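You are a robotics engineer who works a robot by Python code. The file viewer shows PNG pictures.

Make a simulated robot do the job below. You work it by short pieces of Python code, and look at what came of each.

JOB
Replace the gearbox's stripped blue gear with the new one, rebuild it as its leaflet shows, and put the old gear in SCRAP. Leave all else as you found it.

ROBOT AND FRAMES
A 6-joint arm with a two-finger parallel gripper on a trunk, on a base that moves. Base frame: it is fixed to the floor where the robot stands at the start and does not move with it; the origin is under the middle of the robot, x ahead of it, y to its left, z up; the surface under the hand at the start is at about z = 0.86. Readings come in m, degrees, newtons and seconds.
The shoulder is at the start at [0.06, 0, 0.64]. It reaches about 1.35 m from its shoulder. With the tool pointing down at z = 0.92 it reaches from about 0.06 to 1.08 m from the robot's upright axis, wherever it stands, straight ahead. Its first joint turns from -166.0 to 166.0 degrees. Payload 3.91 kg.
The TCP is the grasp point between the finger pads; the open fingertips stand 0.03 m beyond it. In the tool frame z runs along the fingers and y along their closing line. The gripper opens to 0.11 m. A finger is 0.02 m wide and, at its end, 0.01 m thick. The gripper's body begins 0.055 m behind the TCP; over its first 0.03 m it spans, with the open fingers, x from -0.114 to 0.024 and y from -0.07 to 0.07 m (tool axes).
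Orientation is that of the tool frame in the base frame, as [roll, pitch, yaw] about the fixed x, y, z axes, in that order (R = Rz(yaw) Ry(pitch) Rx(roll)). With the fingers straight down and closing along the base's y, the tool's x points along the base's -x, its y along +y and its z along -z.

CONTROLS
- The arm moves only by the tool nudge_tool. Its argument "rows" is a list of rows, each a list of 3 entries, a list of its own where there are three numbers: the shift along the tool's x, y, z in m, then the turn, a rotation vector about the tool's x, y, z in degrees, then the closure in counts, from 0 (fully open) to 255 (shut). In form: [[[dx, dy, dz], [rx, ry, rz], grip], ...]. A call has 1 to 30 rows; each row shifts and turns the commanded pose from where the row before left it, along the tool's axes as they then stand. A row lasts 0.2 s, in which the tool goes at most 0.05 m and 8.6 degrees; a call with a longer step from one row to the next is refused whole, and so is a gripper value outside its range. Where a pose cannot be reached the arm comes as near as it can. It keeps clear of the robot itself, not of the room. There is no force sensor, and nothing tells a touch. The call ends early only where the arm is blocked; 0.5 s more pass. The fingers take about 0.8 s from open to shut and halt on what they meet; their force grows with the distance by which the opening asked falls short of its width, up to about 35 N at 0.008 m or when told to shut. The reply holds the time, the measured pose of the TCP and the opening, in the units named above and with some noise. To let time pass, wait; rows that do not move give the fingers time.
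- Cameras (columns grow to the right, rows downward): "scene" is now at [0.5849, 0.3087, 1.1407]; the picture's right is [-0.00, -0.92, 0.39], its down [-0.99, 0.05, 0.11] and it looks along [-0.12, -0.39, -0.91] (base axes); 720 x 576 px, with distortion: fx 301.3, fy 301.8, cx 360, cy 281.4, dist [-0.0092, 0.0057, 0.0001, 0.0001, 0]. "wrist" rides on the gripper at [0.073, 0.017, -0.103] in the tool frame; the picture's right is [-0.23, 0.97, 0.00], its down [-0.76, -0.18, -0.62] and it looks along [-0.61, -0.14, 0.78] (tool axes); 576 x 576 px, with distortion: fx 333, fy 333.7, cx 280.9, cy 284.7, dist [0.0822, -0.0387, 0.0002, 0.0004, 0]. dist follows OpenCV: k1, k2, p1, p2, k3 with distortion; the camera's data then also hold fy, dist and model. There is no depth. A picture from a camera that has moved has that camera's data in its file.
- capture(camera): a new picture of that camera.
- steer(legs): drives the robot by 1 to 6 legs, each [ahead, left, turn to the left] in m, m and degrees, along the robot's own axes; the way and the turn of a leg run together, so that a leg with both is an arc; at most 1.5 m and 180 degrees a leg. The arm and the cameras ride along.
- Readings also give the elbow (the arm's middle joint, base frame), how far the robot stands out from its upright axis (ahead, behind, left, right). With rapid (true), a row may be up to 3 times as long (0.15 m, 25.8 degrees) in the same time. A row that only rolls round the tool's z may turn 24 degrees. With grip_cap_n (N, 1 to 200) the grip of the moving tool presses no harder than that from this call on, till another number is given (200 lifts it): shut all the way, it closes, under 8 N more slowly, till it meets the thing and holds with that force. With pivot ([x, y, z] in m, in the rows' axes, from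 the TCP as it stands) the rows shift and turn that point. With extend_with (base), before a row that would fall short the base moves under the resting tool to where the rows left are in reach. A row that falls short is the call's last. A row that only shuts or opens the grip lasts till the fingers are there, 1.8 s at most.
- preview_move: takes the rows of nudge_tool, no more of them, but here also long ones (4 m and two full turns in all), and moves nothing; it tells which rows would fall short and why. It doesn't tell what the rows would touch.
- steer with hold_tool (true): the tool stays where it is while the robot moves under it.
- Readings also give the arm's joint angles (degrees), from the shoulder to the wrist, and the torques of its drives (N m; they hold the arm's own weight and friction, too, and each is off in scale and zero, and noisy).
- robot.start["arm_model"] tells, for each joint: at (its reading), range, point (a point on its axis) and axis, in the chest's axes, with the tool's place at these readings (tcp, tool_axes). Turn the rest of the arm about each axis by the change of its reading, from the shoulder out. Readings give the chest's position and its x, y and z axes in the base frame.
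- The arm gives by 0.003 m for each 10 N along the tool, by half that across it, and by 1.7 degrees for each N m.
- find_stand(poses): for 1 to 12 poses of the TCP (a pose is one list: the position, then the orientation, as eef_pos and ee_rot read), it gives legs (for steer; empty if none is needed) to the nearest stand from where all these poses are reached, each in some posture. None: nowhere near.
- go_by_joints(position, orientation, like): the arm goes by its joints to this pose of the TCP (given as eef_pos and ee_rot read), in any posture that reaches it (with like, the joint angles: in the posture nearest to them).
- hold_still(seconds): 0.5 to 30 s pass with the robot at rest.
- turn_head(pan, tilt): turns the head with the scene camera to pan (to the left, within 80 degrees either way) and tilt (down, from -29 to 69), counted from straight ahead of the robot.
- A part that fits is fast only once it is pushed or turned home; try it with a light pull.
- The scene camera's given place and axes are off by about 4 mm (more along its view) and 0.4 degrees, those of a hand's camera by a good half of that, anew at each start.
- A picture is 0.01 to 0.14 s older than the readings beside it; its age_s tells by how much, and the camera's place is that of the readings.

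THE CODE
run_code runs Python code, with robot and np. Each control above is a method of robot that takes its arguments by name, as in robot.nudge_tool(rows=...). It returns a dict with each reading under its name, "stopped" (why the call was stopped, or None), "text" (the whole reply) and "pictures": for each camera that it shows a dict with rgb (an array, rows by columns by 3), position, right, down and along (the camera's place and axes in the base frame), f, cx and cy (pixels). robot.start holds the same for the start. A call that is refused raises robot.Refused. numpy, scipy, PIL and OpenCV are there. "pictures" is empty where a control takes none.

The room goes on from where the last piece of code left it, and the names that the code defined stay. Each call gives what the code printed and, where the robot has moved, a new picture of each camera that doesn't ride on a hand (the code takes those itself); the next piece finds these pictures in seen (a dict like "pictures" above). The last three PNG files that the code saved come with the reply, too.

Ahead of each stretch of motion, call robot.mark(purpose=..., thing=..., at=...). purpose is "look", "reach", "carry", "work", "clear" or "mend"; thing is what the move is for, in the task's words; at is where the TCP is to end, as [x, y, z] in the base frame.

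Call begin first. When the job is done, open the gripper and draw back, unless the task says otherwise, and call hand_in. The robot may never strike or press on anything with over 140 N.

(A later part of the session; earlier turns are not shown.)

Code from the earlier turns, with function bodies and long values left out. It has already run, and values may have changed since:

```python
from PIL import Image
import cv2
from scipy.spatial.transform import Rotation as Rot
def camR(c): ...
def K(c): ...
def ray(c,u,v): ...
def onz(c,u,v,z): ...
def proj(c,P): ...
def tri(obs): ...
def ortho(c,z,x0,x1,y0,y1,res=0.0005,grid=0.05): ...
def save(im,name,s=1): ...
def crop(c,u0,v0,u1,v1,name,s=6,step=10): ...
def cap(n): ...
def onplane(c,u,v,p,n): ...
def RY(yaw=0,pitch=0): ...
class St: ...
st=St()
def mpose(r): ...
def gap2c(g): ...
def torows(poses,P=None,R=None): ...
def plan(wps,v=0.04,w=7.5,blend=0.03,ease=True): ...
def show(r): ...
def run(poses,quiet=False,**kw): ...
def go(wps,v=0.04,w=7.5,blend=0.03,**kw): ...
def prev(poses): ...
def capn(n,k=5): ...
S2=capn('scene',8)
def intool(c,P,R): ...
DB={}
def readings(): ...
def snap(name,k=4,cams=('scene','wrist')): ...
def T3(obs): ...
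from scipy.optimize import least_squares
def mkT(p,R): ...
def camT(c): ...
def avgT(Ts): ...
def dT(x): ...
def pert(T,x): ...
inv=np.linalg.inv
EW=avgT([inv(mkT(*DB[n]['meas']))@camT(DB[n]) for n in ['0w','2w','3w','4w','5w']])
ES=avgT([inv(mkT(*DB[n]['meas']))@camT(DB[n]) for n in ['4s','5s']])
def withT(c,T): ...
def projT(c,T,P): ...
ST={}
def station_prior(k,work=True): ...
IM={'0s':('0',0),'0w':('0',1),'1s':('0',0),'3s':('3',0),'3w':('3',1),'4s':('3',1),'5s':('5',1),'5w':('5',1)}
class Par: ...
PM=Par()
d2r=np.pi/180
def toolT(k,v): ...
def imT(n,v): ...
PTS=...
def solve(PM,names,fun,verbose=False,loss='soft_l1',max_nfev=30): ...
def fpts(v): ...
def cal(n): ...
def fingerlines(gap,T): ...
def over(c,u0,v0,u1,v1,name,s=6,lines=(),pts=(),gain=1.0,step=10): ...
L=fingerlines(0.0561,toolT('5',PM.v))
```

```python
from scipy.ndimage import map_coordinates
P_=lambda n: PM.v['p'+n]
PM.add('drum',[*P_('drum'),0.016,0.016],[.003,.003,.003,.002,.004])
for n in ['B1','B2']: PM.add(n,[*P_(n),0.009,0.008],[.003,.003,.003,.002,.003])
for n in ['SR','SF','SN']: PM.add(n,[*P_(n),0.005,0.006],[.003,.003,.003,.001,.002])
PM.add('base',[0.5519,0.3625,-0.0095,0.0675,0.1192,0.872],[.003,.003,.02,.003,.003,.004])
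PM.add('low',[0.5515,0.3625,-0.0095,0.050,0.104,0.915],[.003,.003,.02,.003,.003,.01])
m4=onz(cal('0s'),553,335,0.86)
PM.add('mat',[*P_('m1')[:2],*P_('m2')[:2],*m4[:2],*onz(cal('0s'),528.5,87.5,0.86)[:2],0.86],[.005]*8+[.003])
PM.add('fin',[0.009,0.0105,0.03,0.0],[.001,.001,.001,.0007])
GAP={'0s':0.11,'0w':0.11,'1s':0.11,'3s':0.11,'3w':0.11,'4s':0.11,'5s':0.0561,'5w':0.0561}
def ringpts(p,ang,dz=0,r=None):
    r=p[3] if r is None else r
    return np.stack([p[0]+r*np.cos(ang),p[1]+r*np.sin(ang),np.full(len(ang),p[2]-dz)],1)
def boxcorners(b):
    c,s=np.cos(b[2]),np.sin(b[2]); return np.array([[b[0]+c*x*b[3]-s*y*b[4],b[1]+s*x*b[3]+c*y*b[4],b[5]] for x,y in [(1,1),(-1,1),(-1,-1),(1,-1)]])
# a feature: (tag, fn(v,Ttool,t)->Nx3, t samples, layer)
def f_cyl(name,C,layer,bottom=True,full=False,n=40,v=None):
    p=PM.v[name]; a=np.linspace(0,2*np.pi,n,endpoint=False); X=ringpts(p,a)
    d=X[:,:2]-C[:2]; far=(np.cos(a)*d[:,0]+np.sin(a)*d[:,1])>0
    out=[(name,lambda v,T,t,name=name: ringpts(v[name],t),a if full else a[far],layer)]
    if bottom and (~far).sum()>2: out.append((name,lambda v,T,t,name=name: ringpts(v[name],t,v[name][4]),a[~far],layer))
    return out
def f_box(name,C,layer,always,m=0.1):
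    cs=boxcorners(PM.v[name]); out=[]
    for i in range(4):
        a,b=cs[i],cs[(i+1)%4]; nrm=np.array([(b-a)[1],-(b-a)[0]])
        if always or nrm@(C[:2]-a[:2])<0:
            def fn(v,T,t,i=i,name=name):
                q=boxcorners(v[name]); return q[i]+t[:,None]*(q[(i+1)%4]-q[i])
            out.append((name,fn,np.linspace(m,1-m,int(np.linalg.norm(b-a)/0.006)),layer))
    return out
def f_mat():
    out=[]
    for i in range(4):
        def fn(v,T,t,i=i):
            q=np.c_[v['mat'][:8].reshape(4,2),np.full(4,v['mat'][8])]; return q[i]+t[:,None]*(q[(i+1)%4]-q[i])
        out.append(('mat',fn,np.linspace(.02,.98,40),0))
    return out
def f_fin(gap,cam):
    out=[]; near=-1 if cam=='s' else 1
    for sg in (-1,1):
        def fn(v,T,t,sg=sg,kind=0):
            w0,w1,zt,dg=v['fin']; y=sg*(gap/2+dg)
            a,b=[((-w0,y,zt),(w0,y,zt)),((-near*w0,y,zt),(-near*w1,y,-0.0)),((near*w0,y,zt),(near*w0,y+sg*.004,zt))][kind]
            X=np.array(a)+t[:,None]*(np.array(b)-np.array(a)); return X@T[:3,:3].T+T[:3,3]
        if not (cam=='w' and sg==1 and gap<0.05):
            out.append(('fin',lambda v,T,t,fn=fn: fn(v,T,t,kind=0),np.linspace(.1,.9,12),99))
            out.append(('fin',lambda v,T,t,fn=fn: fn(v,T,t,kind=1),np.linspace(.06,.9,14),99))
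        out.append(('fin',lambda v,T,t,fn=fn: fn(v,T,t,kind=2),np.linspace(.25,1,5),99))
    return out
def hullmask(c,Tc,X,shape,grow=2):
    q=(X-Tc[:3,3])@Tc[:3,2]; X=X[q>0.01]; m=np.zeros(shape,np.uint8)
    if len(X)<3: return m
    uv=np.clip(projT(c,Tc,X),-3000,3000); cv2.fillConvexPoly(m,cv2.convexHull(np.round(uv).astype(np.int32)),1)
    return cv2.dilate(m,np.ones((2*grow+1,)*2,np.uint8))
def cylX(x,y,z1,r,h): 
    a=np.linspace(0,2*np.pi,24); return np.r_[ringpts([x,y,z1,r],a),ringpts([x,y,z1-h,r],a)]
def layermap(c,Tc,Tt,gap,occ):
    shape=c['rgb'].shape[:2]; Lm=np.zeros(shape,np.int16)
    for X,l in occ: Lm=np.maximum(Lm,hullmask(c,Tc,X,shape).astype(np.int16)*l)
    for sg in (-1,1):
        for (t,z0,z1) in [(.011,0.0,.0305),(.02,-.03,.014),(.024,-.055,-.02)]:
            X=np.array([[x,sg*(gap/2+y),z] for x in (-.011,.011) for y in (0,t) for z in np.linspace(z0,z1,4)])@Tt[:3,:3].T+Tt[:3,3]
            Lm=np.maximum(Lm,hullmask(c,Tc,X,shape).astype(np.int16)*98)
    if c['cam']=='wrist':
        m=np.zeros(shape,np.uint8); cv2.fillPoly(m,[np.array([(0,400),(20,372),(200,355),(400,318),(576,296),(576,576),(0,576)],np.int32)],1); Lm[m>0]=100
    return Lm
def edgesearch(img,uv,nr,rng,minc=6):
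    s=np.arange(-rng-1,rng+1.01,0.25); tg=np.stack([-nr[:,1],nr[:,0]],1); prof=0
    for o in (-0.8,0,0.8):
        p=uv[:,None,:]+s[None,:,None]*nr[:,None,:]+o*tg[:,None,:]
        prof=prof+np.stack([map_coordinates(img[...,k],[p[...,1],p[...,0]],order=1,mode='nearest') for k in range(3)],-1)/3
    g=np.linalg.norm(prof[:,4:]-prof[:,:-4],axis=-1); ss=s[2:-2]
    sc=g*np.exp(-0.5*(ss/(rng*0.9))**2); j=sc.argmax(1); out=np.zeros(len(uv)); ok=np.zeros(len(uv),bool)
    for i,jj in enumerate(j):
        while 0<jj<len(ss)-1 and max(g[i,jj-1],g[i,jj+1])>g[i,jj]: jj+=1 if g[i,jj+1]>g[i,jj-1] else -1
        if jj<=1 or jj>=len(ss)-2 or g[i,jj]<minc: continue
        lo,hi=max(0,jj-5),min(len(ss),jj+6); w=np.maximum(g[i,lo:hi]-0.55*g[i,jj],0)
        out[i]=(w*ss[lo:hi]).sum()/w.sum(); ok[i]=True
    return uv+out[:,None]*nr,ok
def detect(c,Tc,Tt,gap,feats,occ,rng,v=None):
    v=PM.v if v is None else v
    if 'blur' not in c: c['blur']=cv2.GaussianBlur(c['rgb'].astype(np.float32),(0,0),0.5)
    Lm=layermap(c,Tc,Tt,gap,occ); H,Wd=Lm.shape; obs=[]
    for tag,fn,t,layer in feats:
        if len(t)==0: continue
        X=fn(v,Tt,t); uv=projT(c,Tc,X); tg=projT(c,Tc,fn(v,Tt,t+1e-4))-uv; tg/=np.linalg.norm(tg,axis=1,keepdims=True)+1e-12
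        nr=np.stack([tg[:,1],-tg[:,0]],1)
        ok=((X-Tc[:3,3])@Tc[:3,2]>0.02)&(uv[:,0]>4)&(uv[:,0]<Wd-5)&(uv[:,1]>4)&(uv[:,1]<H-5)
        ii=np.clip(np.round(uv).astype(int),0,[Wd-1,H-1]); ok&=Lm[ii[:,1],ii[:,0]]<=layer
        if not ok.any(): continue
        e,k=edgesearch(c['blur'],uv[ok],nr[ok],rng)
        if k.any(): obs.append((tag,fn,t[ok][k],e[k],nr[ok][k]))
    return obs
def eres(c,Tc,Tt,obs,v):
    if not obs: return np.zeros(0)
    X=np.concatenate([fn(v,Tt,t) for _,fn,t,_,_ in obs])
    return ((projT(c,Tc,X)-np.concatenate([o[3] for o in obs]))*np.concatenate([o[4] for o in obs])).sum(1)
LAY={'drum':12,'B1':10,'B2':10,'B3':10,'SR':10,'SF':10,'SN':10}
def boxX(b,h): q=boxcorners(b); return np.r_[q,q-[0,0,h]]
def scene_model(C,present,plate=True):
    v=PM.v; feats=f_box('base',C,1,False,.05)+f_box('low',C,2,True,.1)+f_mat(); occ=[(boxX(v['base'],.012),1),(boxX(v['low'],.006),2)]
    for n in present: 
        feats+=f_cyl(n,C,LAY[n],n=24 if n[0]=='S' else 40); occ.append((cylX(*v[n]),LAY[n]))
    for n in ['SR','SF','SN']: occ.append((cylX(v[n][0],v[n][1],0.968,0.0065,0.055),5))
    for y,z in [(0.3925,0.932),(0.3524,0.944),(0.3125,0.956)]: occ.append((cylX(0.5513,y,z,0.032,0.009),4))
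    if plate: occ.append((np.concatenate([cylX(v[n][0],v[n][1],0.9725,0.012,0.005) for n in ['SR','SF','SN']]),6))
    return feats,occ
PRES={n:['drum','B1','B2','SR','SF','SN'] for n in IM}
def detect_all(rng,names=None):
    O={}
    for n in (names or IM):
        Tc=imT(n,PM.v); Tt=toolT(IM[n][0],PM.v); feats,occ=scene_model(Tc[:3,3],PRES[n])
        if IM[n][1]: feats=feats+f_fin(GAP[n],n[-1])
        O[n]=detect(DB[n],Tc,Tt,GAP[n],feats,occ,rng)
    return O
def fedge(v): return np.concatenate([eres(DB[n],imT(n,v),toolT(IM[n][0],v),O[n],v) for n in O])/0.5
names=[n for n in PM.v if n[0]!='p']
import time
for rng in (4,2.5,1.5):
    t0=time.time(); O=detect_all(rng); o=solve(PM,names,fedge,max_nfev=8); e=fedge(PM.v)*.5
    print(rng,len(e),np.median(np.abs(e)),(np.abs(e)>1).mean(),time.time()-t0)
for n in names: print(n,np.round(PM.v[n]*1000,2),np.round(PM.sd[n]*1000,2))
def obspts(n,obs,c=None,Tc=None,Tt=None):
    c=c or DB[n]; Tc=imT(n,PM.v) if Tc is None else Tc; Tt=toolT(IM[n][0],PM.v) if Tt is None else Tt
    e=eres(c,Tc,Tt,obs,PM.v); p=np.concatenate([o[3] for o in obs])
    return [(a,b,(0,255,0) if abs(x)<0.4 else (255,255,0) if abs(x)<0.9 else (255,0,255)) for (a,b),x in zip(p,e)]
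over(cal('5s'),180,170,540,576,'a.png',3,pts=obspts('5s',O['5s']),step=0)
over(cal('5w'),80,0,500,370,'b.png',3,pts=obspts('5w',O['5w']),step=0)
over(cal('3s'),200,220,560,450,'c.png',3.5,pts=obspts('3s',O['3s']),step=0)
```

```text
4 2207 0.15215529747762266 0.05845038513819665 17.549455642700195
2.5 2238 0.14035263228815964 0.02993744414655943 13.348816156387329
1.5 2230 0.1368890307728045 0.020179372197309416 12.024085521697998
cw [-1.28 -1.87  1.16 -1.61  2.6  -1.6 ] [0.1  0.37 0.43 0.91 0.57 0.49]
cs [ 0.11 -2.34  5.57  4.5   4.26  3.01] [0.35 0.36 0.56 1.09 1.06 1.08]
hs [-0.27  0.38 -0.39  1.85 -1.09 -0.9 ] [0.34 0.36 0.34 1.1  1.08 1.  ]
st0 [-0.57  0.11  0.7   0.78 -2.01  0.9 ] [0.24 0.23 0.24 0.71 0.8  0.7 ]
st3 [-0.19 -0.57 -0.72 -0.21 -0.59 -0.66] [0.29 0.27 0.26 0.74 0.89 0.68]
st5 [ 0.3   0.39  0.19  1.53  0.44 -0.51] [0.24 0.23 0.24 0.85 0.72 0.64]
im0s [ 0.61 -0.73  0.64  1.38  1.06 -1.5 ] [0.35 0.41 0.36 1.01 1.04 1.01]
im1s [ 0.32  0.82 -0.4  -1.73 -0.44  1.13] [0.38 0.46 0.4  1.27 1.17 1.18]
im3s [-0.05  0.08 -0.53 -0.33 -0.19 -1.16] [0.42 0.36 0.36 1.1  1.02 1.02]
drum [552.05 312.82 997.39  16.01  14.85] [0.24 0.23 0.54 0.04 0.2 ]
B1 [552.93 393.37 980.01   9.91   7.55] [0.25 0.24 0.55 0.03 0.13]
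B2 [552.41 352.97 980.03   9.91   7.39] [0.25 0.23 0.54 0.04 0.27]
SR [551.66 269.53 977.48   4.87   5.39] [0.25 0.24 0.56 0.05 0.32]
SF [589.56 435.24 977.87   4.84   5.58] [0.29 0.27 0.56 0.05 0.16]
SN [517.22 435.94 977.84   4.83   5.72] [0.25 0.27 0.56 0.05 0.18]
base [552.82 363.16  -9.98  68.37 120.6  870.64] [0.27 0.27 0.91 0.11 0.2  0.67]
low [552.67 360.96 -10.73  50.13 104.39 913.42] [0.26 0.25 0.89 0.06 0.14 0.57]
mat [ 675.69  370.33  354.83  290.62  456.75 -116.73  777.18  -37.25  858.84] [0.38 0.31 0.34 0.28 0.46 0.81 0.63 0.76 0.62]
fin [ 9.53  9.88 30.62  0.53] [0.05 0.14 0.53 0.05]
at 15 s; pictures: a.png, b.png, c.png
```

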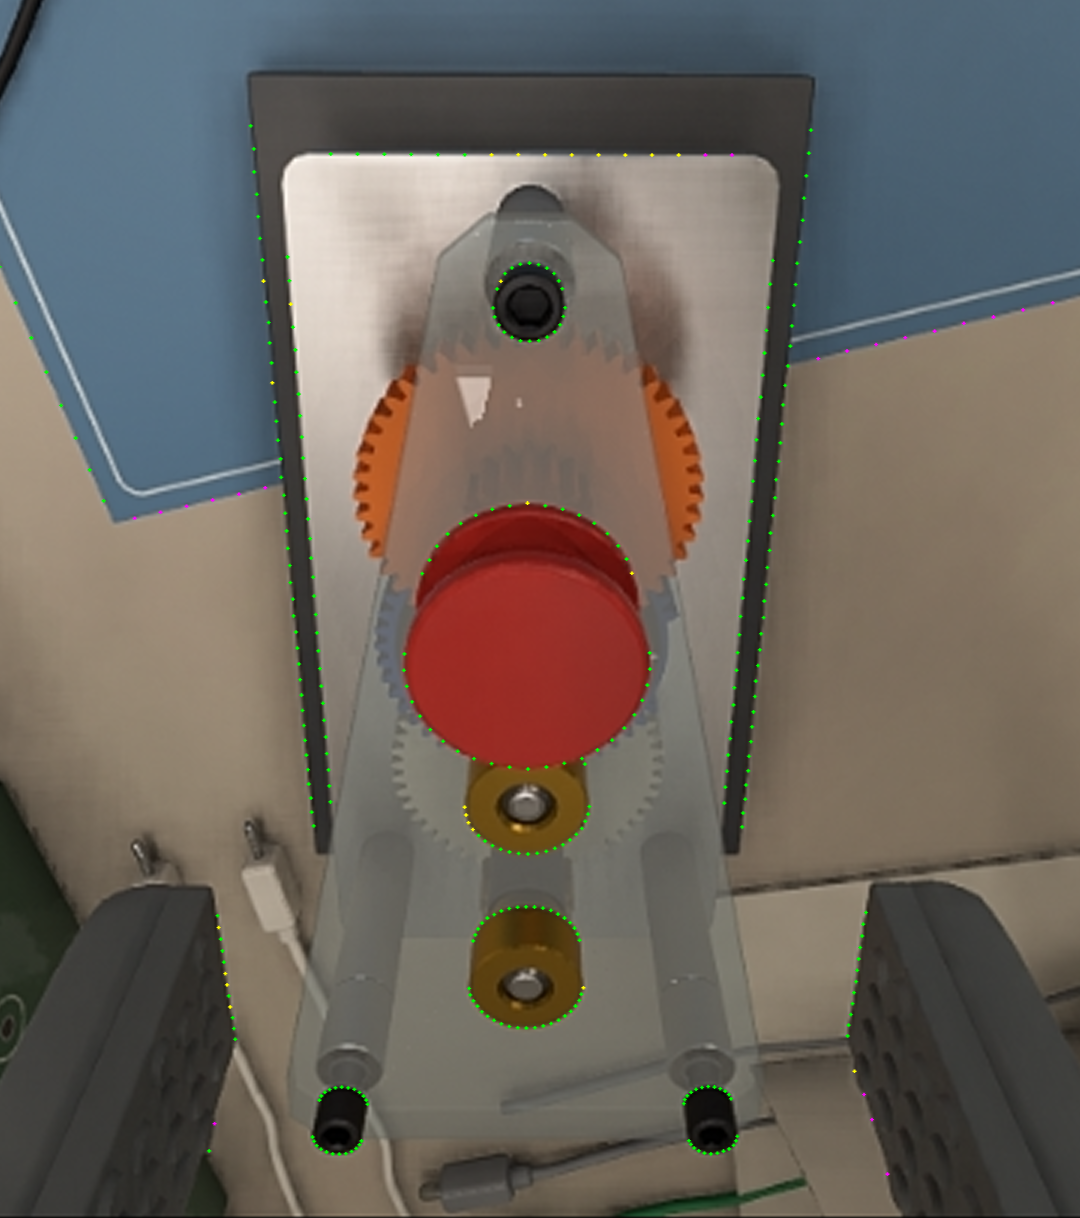

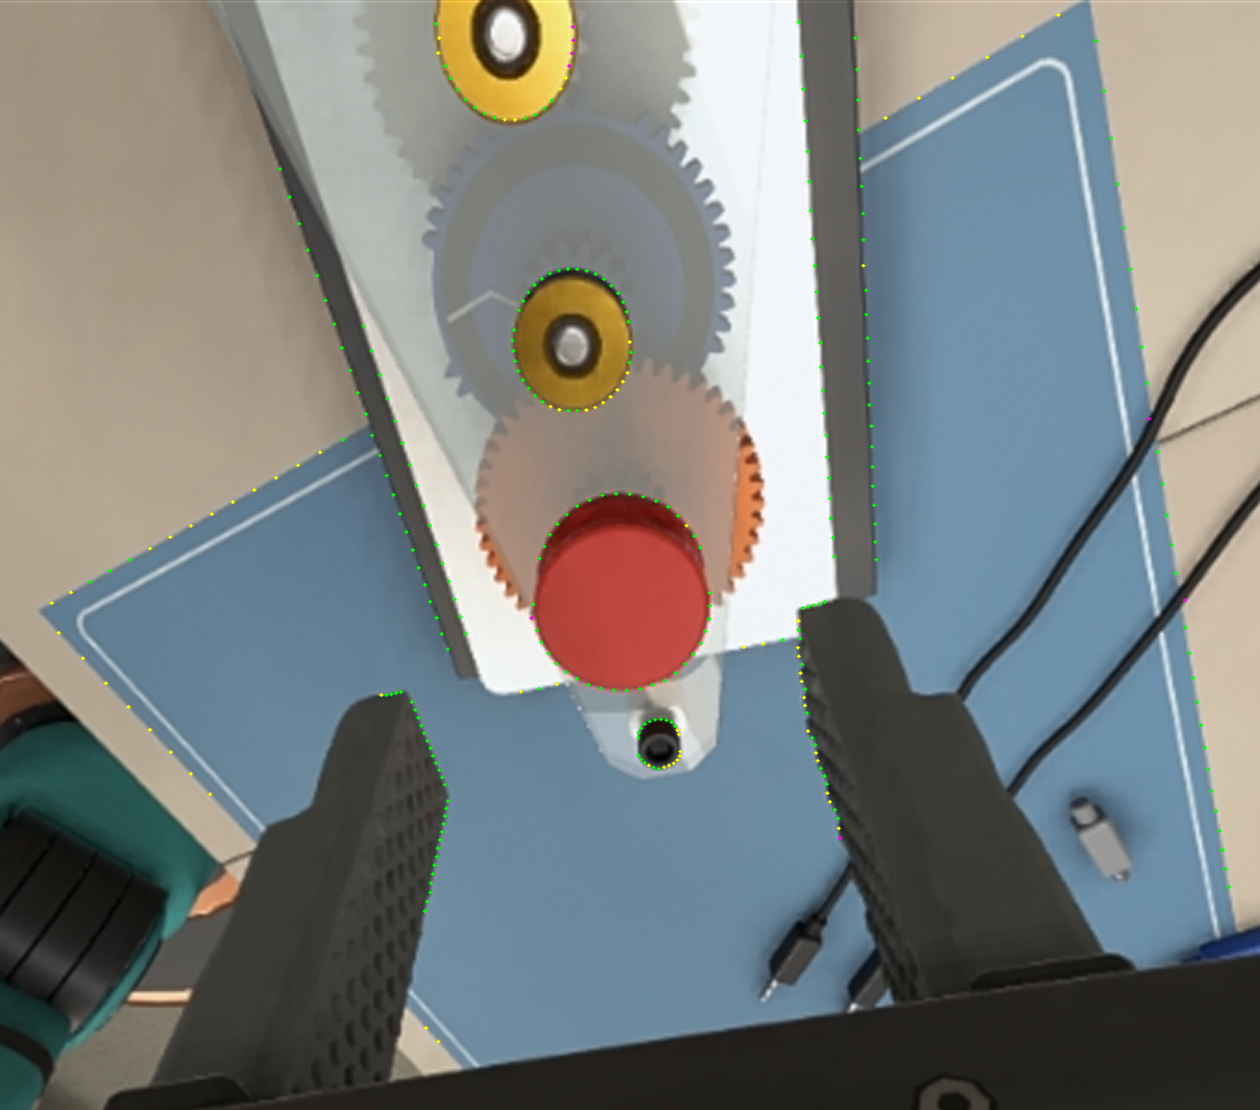

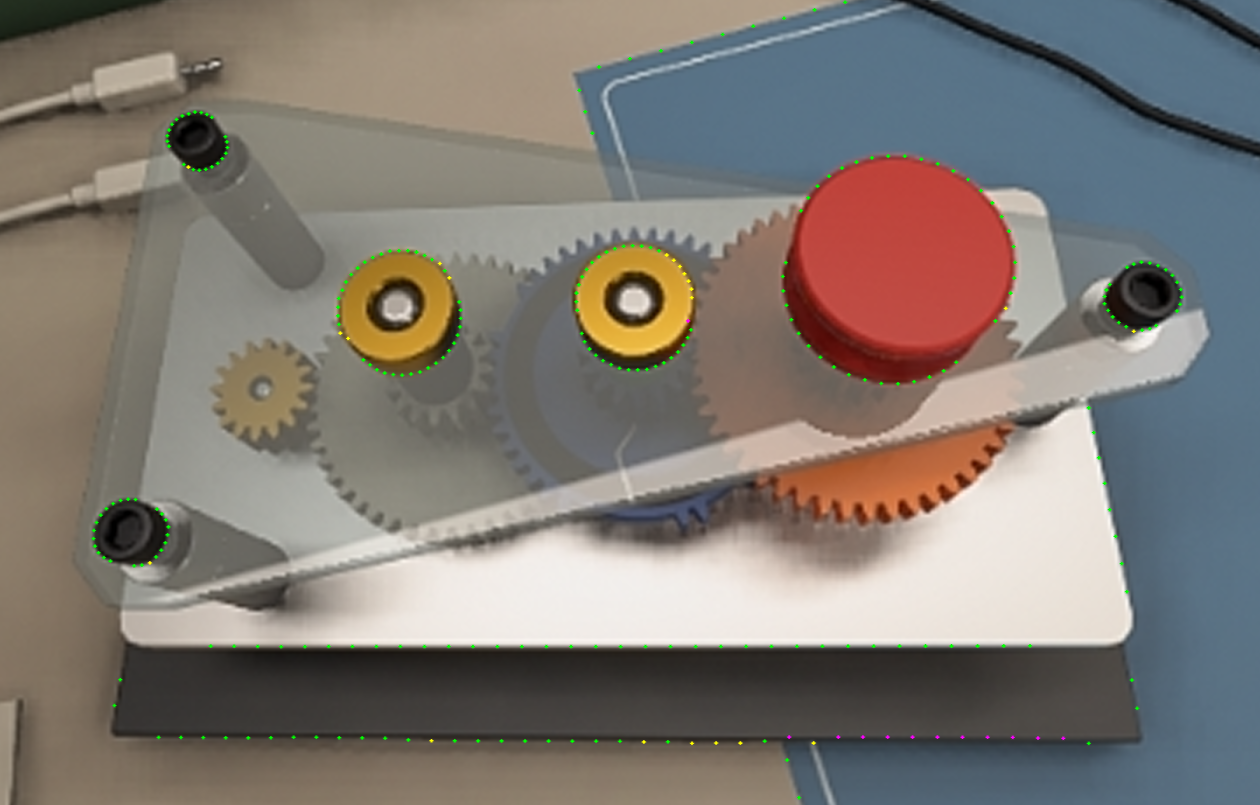

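```python
st.present=['drum','B1','B2','SR','SF','SN']; st.plate=True
CMD={'5':mkT(st.P,st.R)}
def rv(T): return Rot.from_matrix(T[:3,:3]).as_rotvec(degrees=True)
def loc(k,present=None,extra_occ=None,gap=None,rngs=(5,2.5,1.5),kk=3,new=True,quiet=False):
    if new:
        snap(k,kk); ST[k]=station_prior(k); CMD[k]=mkT(st.P,st.R)
        PM.add('st'+k,np.zeros(6),[.0007]*3+[.1*d2r]*3)
    for c in 'sw':
        n=k+c; IM[n]=(k,1); PRES[n]=list(st.present if present is None else present)
        if new: GAP[n]=st.last['finger_gap'] if gap is None else gap
    for rng in rngs:
        for c in 'sw':
            n=k+c; Tc=imT(n,PM.v); Tt=toolT(k,PM.v); feats,occ=scene_model(Tc[:3,3],PRES[n],st.plate)
            if extra_occ: occ=occ+extra_occ(Tt)
            O[n]=detect(DB[n],Tc,Tt,GAP[n],feats,occ,rng)
        f=lambda v: np.concatenate([eres(DB[k+c],imT(k+c,v),toolT(k,v),O[k+c],v) for c in 'sw'])/0.5
        solve(PM,['st'+k],f)
    e=f(PM.v)*.5; T=toolT(k,PM.v); st.T=T; st.k=k
    st.err=T[:3,3]-CMD[k][:3,3]; st.rerr=rv(T@inv(CMD[k]))
    if not quiet: print(k,'tool',np.round(T[:3,3]*1000,2),'true-cmd',np.round(st.err*1000,2),np.round(st.rerr,2),'n',len(e),'med',round(float(np.median(np.abs(e))),2),'bad',round(float((np.abs(e)>1).mean()),2),'sd',np.round(PM.sd['st'+k][:3]*1000,2))
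    return T
def both(k,name='a.png',gain=1.3,lines=(),pts=False,sb=(240,330,480,576),wb=(180,130,420,376),s=3):
    a=over(cal(k+'s'),*sb,None,s,lines,obspts(k+'s',O[k+'s']) if pts and O[k+'s'] else (),gain,20); b=over(cal(k+'w'),*wb,None,s,lines,obspts(k+'w',O[k+'w']) if pts and O[k+'w'] else (),gain,20)
    h=max(a.shape[0],b.shape[0]); pad=lambda x: np.pad(x,((0,h-x.shape[0]),(0,0),(0,0)))
    Image.fromarray(np.hstack([pad(a),pad(b)])).save(name)
T=toolT('5',PM.v); err=T[:3,3]-st.P; print(T[:3,3],err,rv(T@inv(CMD['5'])))
d=PM.v['drum']
robot.mark(purpose='reach',thing='red drum',at=[d[0],d[1],1.008])
tg=np.array([d[0],d[1],1.008])-err
r=go([([tg[0],tg[1],1.04],None,None),(tg,None,gap2c(0.046))],v=0.02,blend=0.01)
T=loc('6'); print('drum in tool',np.round((inv(T)@[*d[:3],1])[:3]*1000,2))
both('6',pts=True)
```

```text
[0.55039859 0.31572153 1.06671498] [ 0.00039859 -0.00027847  0.00171498] [0.24819151 0.06406051 0.0045246 ]
t 16.2 pos [0.5516 0.3136 1.0065] rot [179.8, 0.0, 90.0] gap 0.0459 stopped None | meas-cmd mm [-0.   0.5  0.2] deg [ 0.  -0.2 -0. ]
   q [-32.7, -1.5, 0.0, 98.4, -0.2, 82.8, 122.7] tau [-1.9, -30.91, -0.25, -17.74, -0.06, -0.3, 0.09]
6 tool [ 552.1   313.72 1006.66] true-cmd [0.45 0.63 0.37] [ 0.08 -0.24  0.04] n 364 med 0.24 bad 0.09 sd [0.02 0.03 0.03]
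drum in tool [-0.92 -0.09  9.27]
at 16 s; pictures: scene, a.png
```

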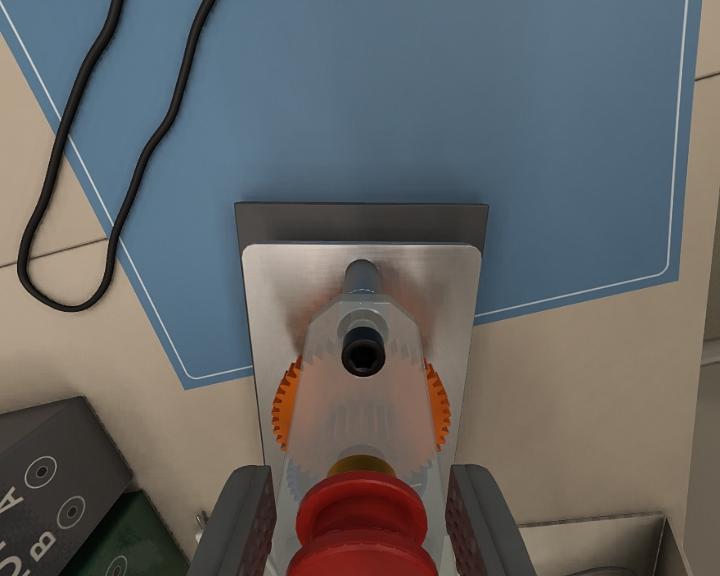

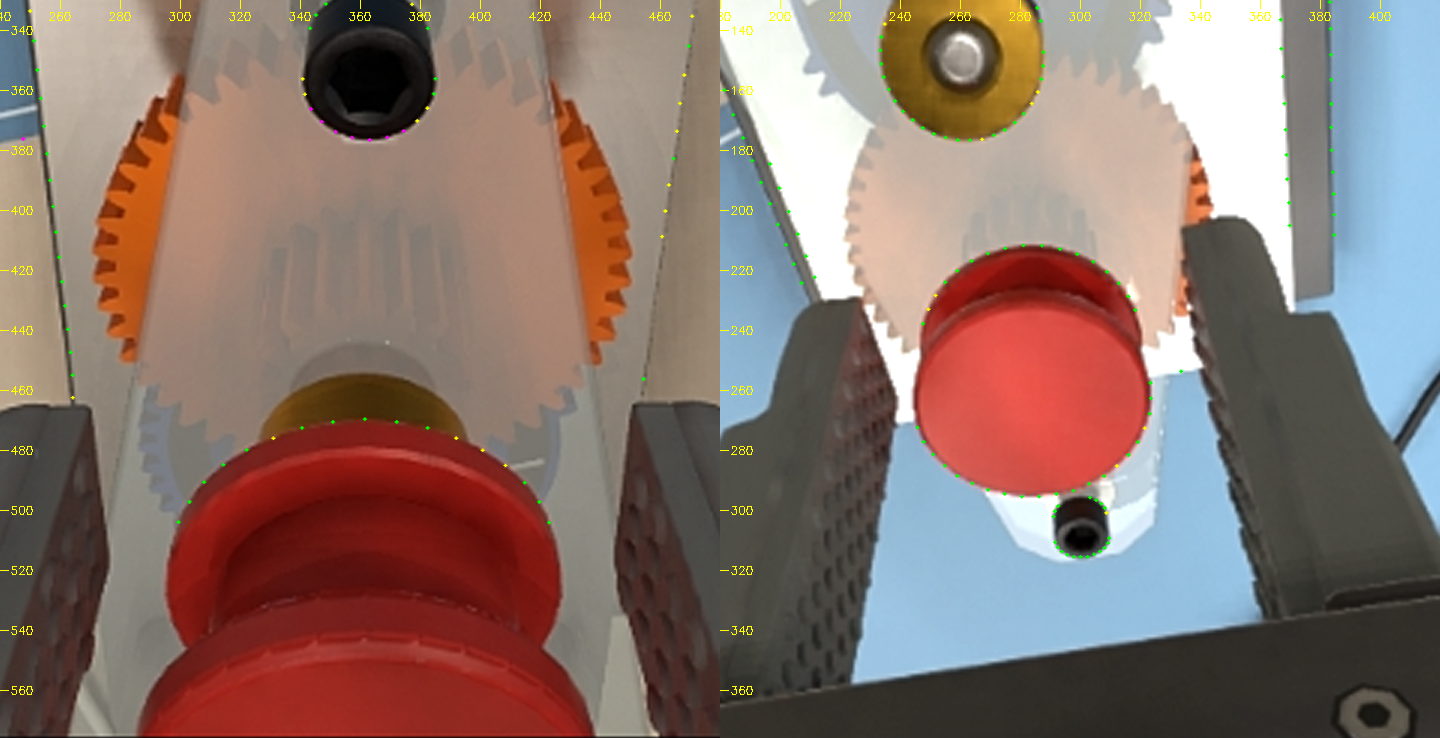

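```python
def gba(stations,extra=(),rngs=(2,),shape=None,nfev=6):
    global O
    ims=[n for n in IM if IM[n][0] in stations]
    shape=shape or ['drum','B1','B2','SR','SF','SN','base','low','mat','fin']
    nm=['cw','cs','hs']+['st'+k for k in stations]+['im'+n for n in ims if not IM[n][1]]+shape+list(extra)
    for rng in rngs:
        O.update(detect_all(rng,ims))
        def f(v):
            e=np.concatenate([eres(DB[n],imT(n,v),toolT(IM[n][0],v),O[n],v) for n in ims])/0.6
            return e
        solve(PM,nm,f,max_nfev=nfev)
    e=f(PM.v)*.6; print('n',len(e),np.median(np.abs(e)),(np.abs(e)>1).mean())
    for n in nm: print(n,np.round(PM.v[n]*1000,2))
gba(['0','3','5','6'])
T=toolT('6',PM.v); d=PM.v['drum']; print('drum in tool',np.round((inv(T)@[*d[:3],1])[:3]*1000,2))
def grip(g,cap=None,quiet=False):
    kw={} if cap is None else {'grip_cap_n':cap}
    return run([(st.P,st.R,g)],quiet=quiet,**kw)
robot.mark(purpose='work',thing='red drum',at=[d[0],d[1],1.04])
r=grip(255)
REC={'drum':dict(P=st.P.copy(),R=st.R)}
T=loc('7'); 
r=go([(st.P+[0,0,0.03],None,None)],v=0.006)
st.present=['B1','B2','SR','SF','SN']
T=loc('8',extra_occ=lambda Tt:[(cylX(Tt[0,3],Tt[1,3],Tt[2,3]-0.009,0.017,0.018),50)])
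both('8',pts=True)
```

```text
n 2675 0.15206059312911144 0.02542056074766355
cw [-1.22 -1.57  0.85 -0.32  2.34 -1.19]
cs [ 0.23 -2.31  5.56  3.53  3.23  3.14]
hs [-0.27  0.16 -0.29  0.04 -0.77 -0.7 ]
st0 [-0.52  0.07  0.58  0.85 -1.58  0.93]
st3 [-0.03 -0.44 -0.6   0.17 -0.4  -1.15]
st5 [ 0.12  0.33  0.08  0.97  1.34 -0.12]
st6 [ 0.52  0.14  0.03  2.08 -0.01  0.39]
im0s [ 0.36 -0.72  0.54  1.13  0.05 -0.83]
im1s [ 0.06  0.73 -0.19 -1.47 -1.34  0.72]
im3s [-0.03 -0.07 -0.34  0.22  0.19 -1.23]
drum [551.82 312.81 997.44  15.99  14.86]
B1 [552.63 393.38 980.27   9.87   7.74]
B2 [552.23 352.97 980.14   9.92   7.45]
SR [551.41 269.62 977.69   4.87   5.56]
SF [589.25 435.24 978.13   4.84   5.58]
SN [516.96 435.95 978.13   4.83   5.72]
base [552.53 363.33  -9.8   68.44 120.69 870.44]
low [552.42 361.07 -10.49  50.16 104.43 913.33]
mat [ 675.85  370.6   353.99  290.54  456.41 -117.33  777.32  -38.04  857.95]
fin [ 9.47 10.   30.64  0.63]
drum in tool [-0.92 -0.11  9.17]
t 17.1 pos [0.5514 0.3135 1.007 ] rot [179.9, 0.2, 90.0] gap 0.0307 stopped None | meas-cmd mm [-0.2  0.4  0.7] deg [-0.2 -0.1  0. ]
   q [-32.7, -1.5, 0.0, 98.3, -0.2, 83.0, 122.7] tau [-1.53, -30.57, 0.13, -18.21, -0.01, -0.24, 0.04]
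7 tool [ 551.72  313.65 1007.15] true-cmd [0.07 0.55 0.86] [-0.03 -0.06  0.04] n 370 med 0.18 bad 0.02 sd [0.03 0.02 0.03]
t 19.0 pos [0.5526 0.3141 1.0368] rot [180.0, 0.2, 90.0] gap 0.0307 stopped None | meas-cmd mm [1.  1.  0.5] deg [-0.2 -0.  -0. ]
   q [-32.6, -1.4, 0.0, 95.2, -0.2, 86.2, 122.6] tau [-1.08, -31.21, -0.4, -19.12, 0.02, -0.16, 0.03]
8 tool [ 552.54  313.13 1037.14] true-cmd [0.89 0.04 0.85] [-0.01 -0.01  0.04] n 419 med 0.16 bad 0.01 sd [0.04 0.04 0.05]
at 19 s; pictures: scene, a.png
```

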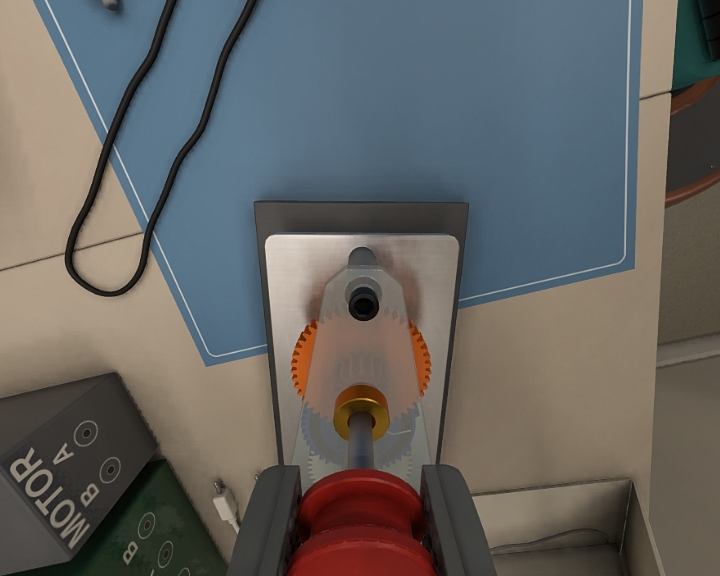

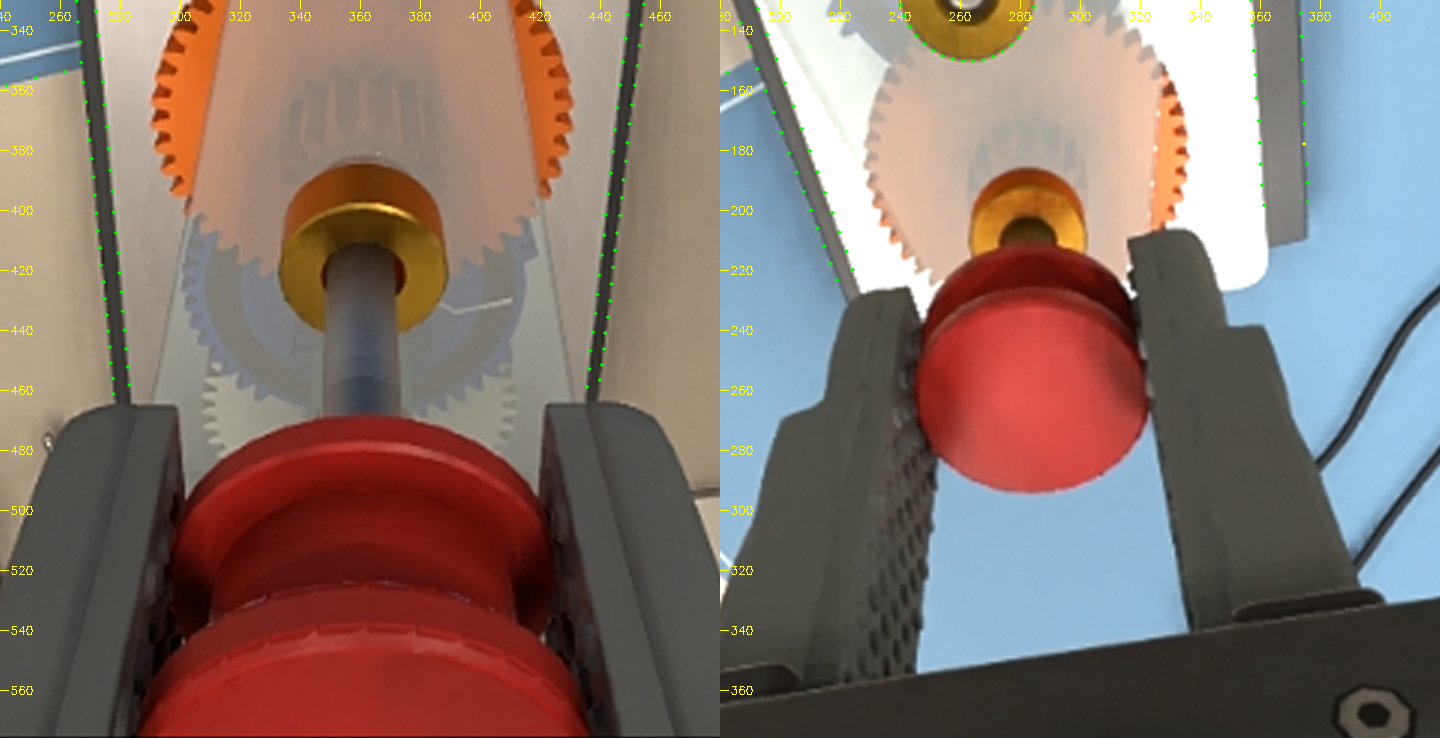

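```python
c=cal('8s')
for z in (0.98,0.99,0.995,1.0,1.005): print(z,proj(c,[[0.5518,0.3128-0.004,z],[0.5518,0.3128,z],[0.5518,0.3128+.004,z]]).round(1).tolist())
crop(np.clip(c['rgb']*1.5,0,255).astype(np.uint8),280,300,440,500,'a.png',6)
def circ(x,y,z,r): return ringpts([x,y,z,r],np.linspace(0,2*np.pi,61))
L=[circ(0.5518,0.3128,0.948,0.03125)]
o1=over(cal('5s'),280,260,440,400,None,4,L);o2=over(cal('6s'),250,330,470,500,None,3,L);o3=over(cal('8s'),270,290,450,450,None,4,L)
Image.fromarray(np.vstack([np.pad(o,((0,0),(0,720-o.shape[1]),(0,0))) for o in (o1,o2,o3)])).save('b.png')
crop(np.clip(S2['rgb']*1.6,0,255).astype(np.uint8),150,115,450,245,'c.png',4.6,0)
```

```text
0.98 [[362.2, 412.7], [362.2, 421.9], [362.2, 430.9]]
0.99 [[362.5, 435.1], [362.5, 444.9], [362.5, 454.5]]
0.995 [[362.7, 448.0], [362.7, 458.2], [362.7, 468.0]]
1.0 [[362.9, 462.4], [362.9, 472.9], [362.9, 483.1]]
1.005 [[363.2, 478.4], [363.1, 489.3], [363.1, 499.8]]
at 19 s; pictures: a.png, b.png, c.png
```

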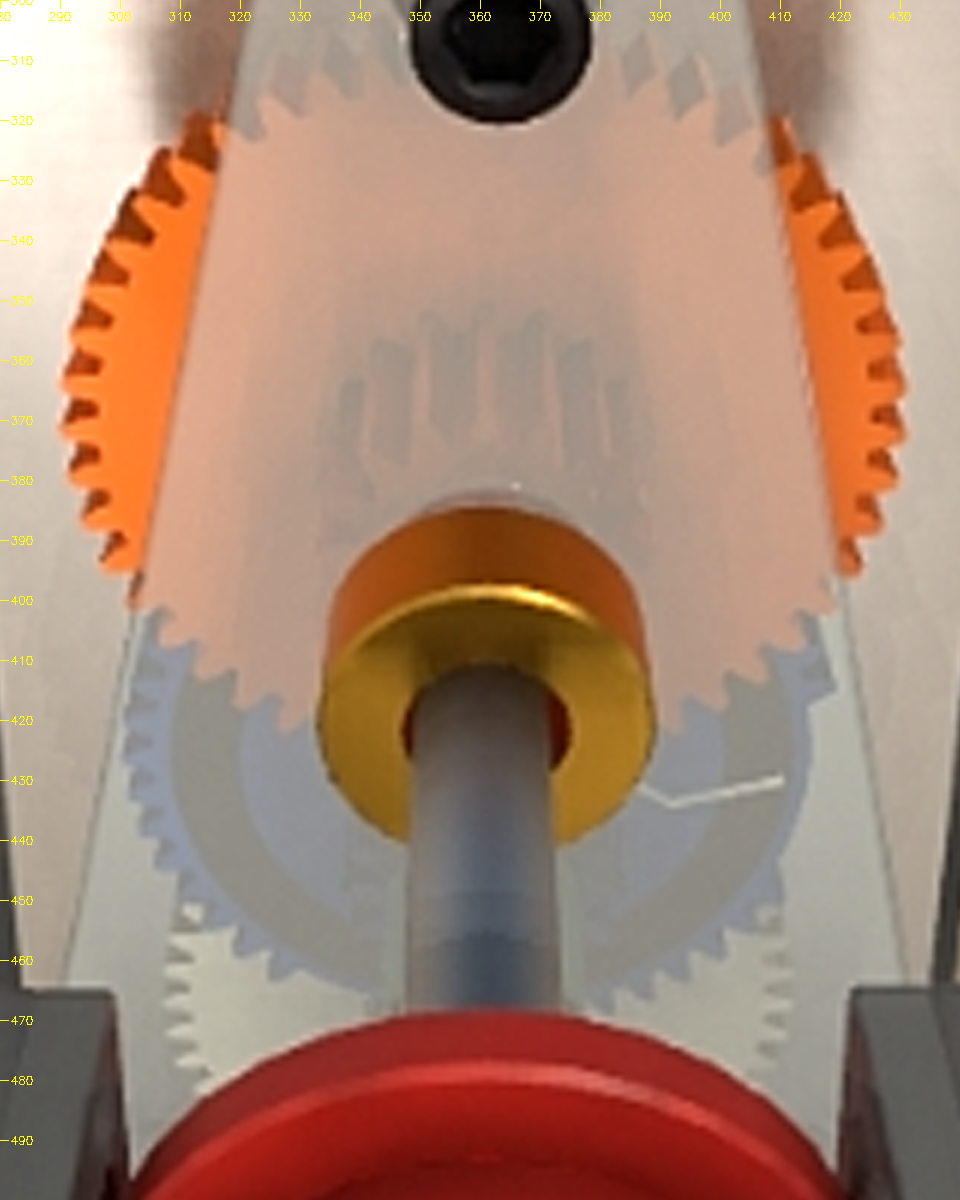

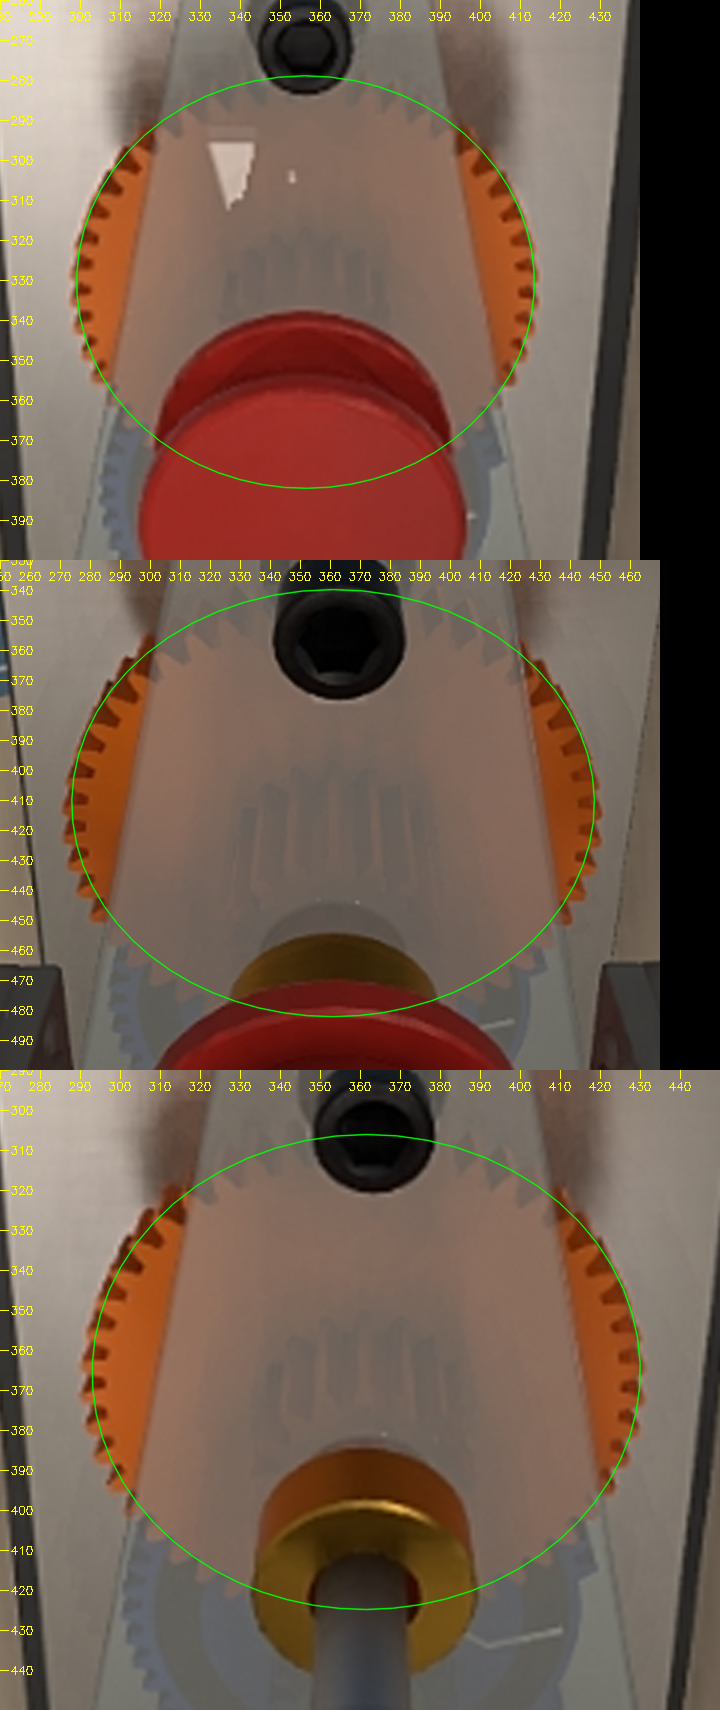

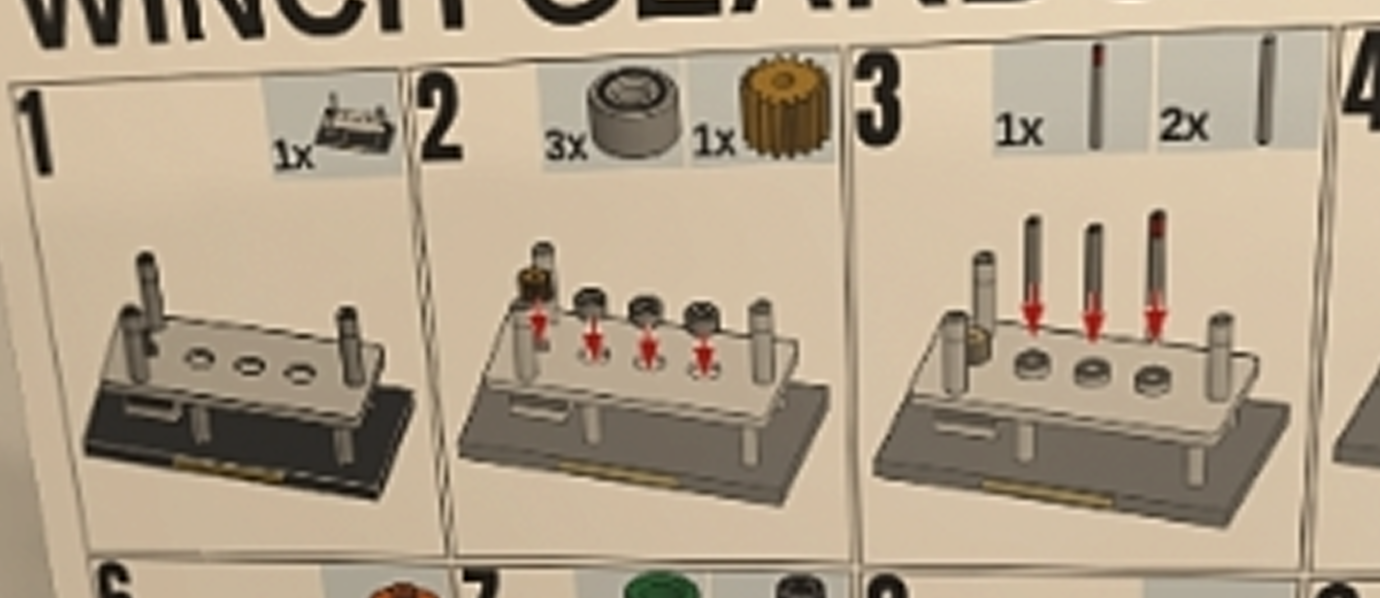

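```python
docc=lambda Tt:[(cylX(Tt[0,3],Tt[1,3],Tt[2,3]-0.009,0.017,0.018),50)]
robot.mark(purpose='mend',thing='output shaft',at=list(REC['drum']['P']))
r=go([(st.P+[0,0,-0.010],None,None)],v=0.004)
T=loc('9',extra_occ=docc)
both('9',sb=(240,310,480,556))
```

```text
t 20.2 pos [0.5519 0.3129 1.0284] rot [180.0, 0.2, 90.0] gap 0.0307 stopped None | meas-cmd mm [ 0.3 -0.2  2.1] deg [-0.2 -0.  -0. ]
   q [-32.6, -1.5, 0.0, 96.2, -0.2, 85.2, 122.6] tau [-1.18, -31.24, 0.24, -18.43, 0.1, -0.22, 0.0]
9 tool [ 552.43  313.11 1027.8 ] true-cmd [0.78 0.01 1.51] [-0.04 -0.03  0.05] n 406 med 0.15 bad 0.01 sd [0.04 0.04 0.04]
at 20 s; pictures: scene, a.png
```

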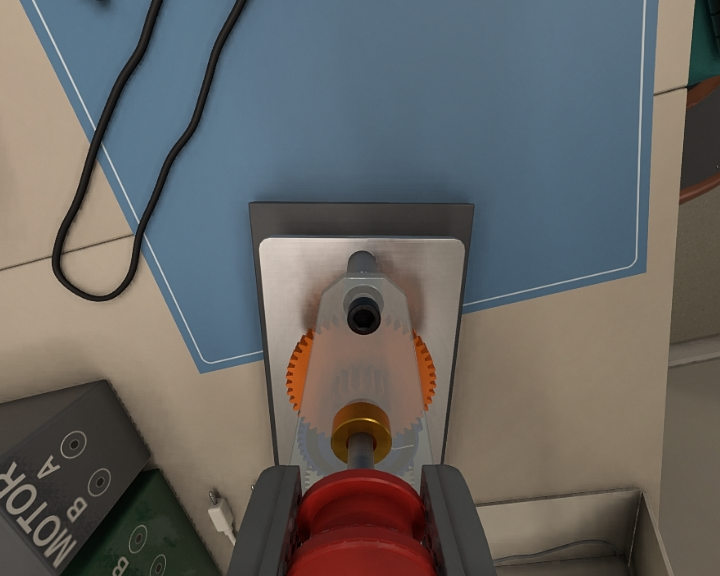

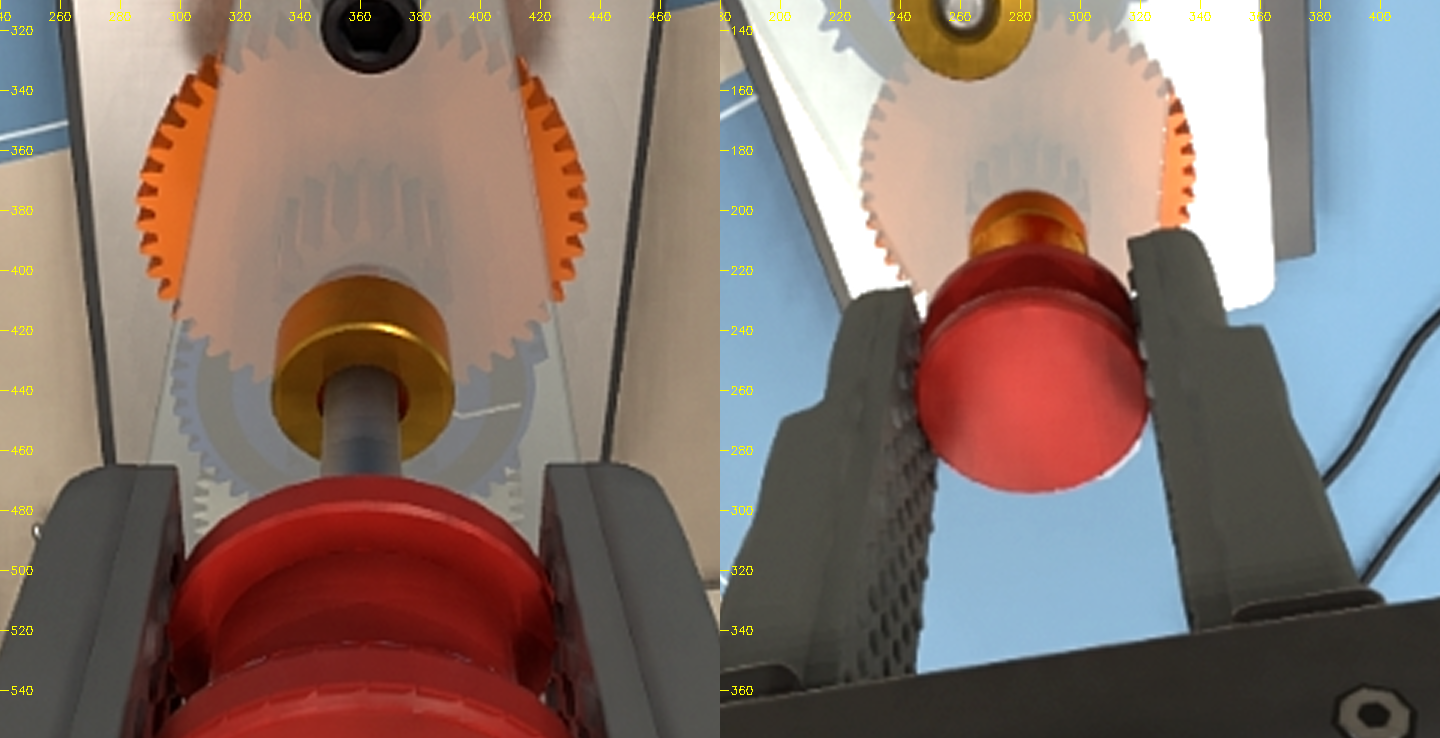

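```python
r=go([(st.P+[-0.0006,0.0004,-0.003],None,None),(st.P+[-0.0006,0.0004,-0.015],None,None)],v=0.004,blend=0)
T=loc('10',extra_occ=docc)
both('10',sb=(240,310,480,556))
```

```text
t 21.7 pos [0.5501 0.3139 1.0116] rot [179.9, 0.2, 90.0] gap 0.0307 stopped None | meas-cmd mm [-0.9  0.4  0.3] deg [-0.2 -0.1  0. ]
   q [-32.7, -1.5, 0.0, 97.8, -0.2, 83.6, 122.7] tau [-0.86, -30.75, 0.2, -18.29, 0.09, -0.21, 0.02]
10 tool [ 551.51  313.81 1012.71] true-cmd [0.46 0.32 1.42] [-0.04 -0.08  0.04] n 352 med 0.17 bad 0.01 sd [0.03 0.03 0.04]
at 22 s; pictures: scene, a.png
```

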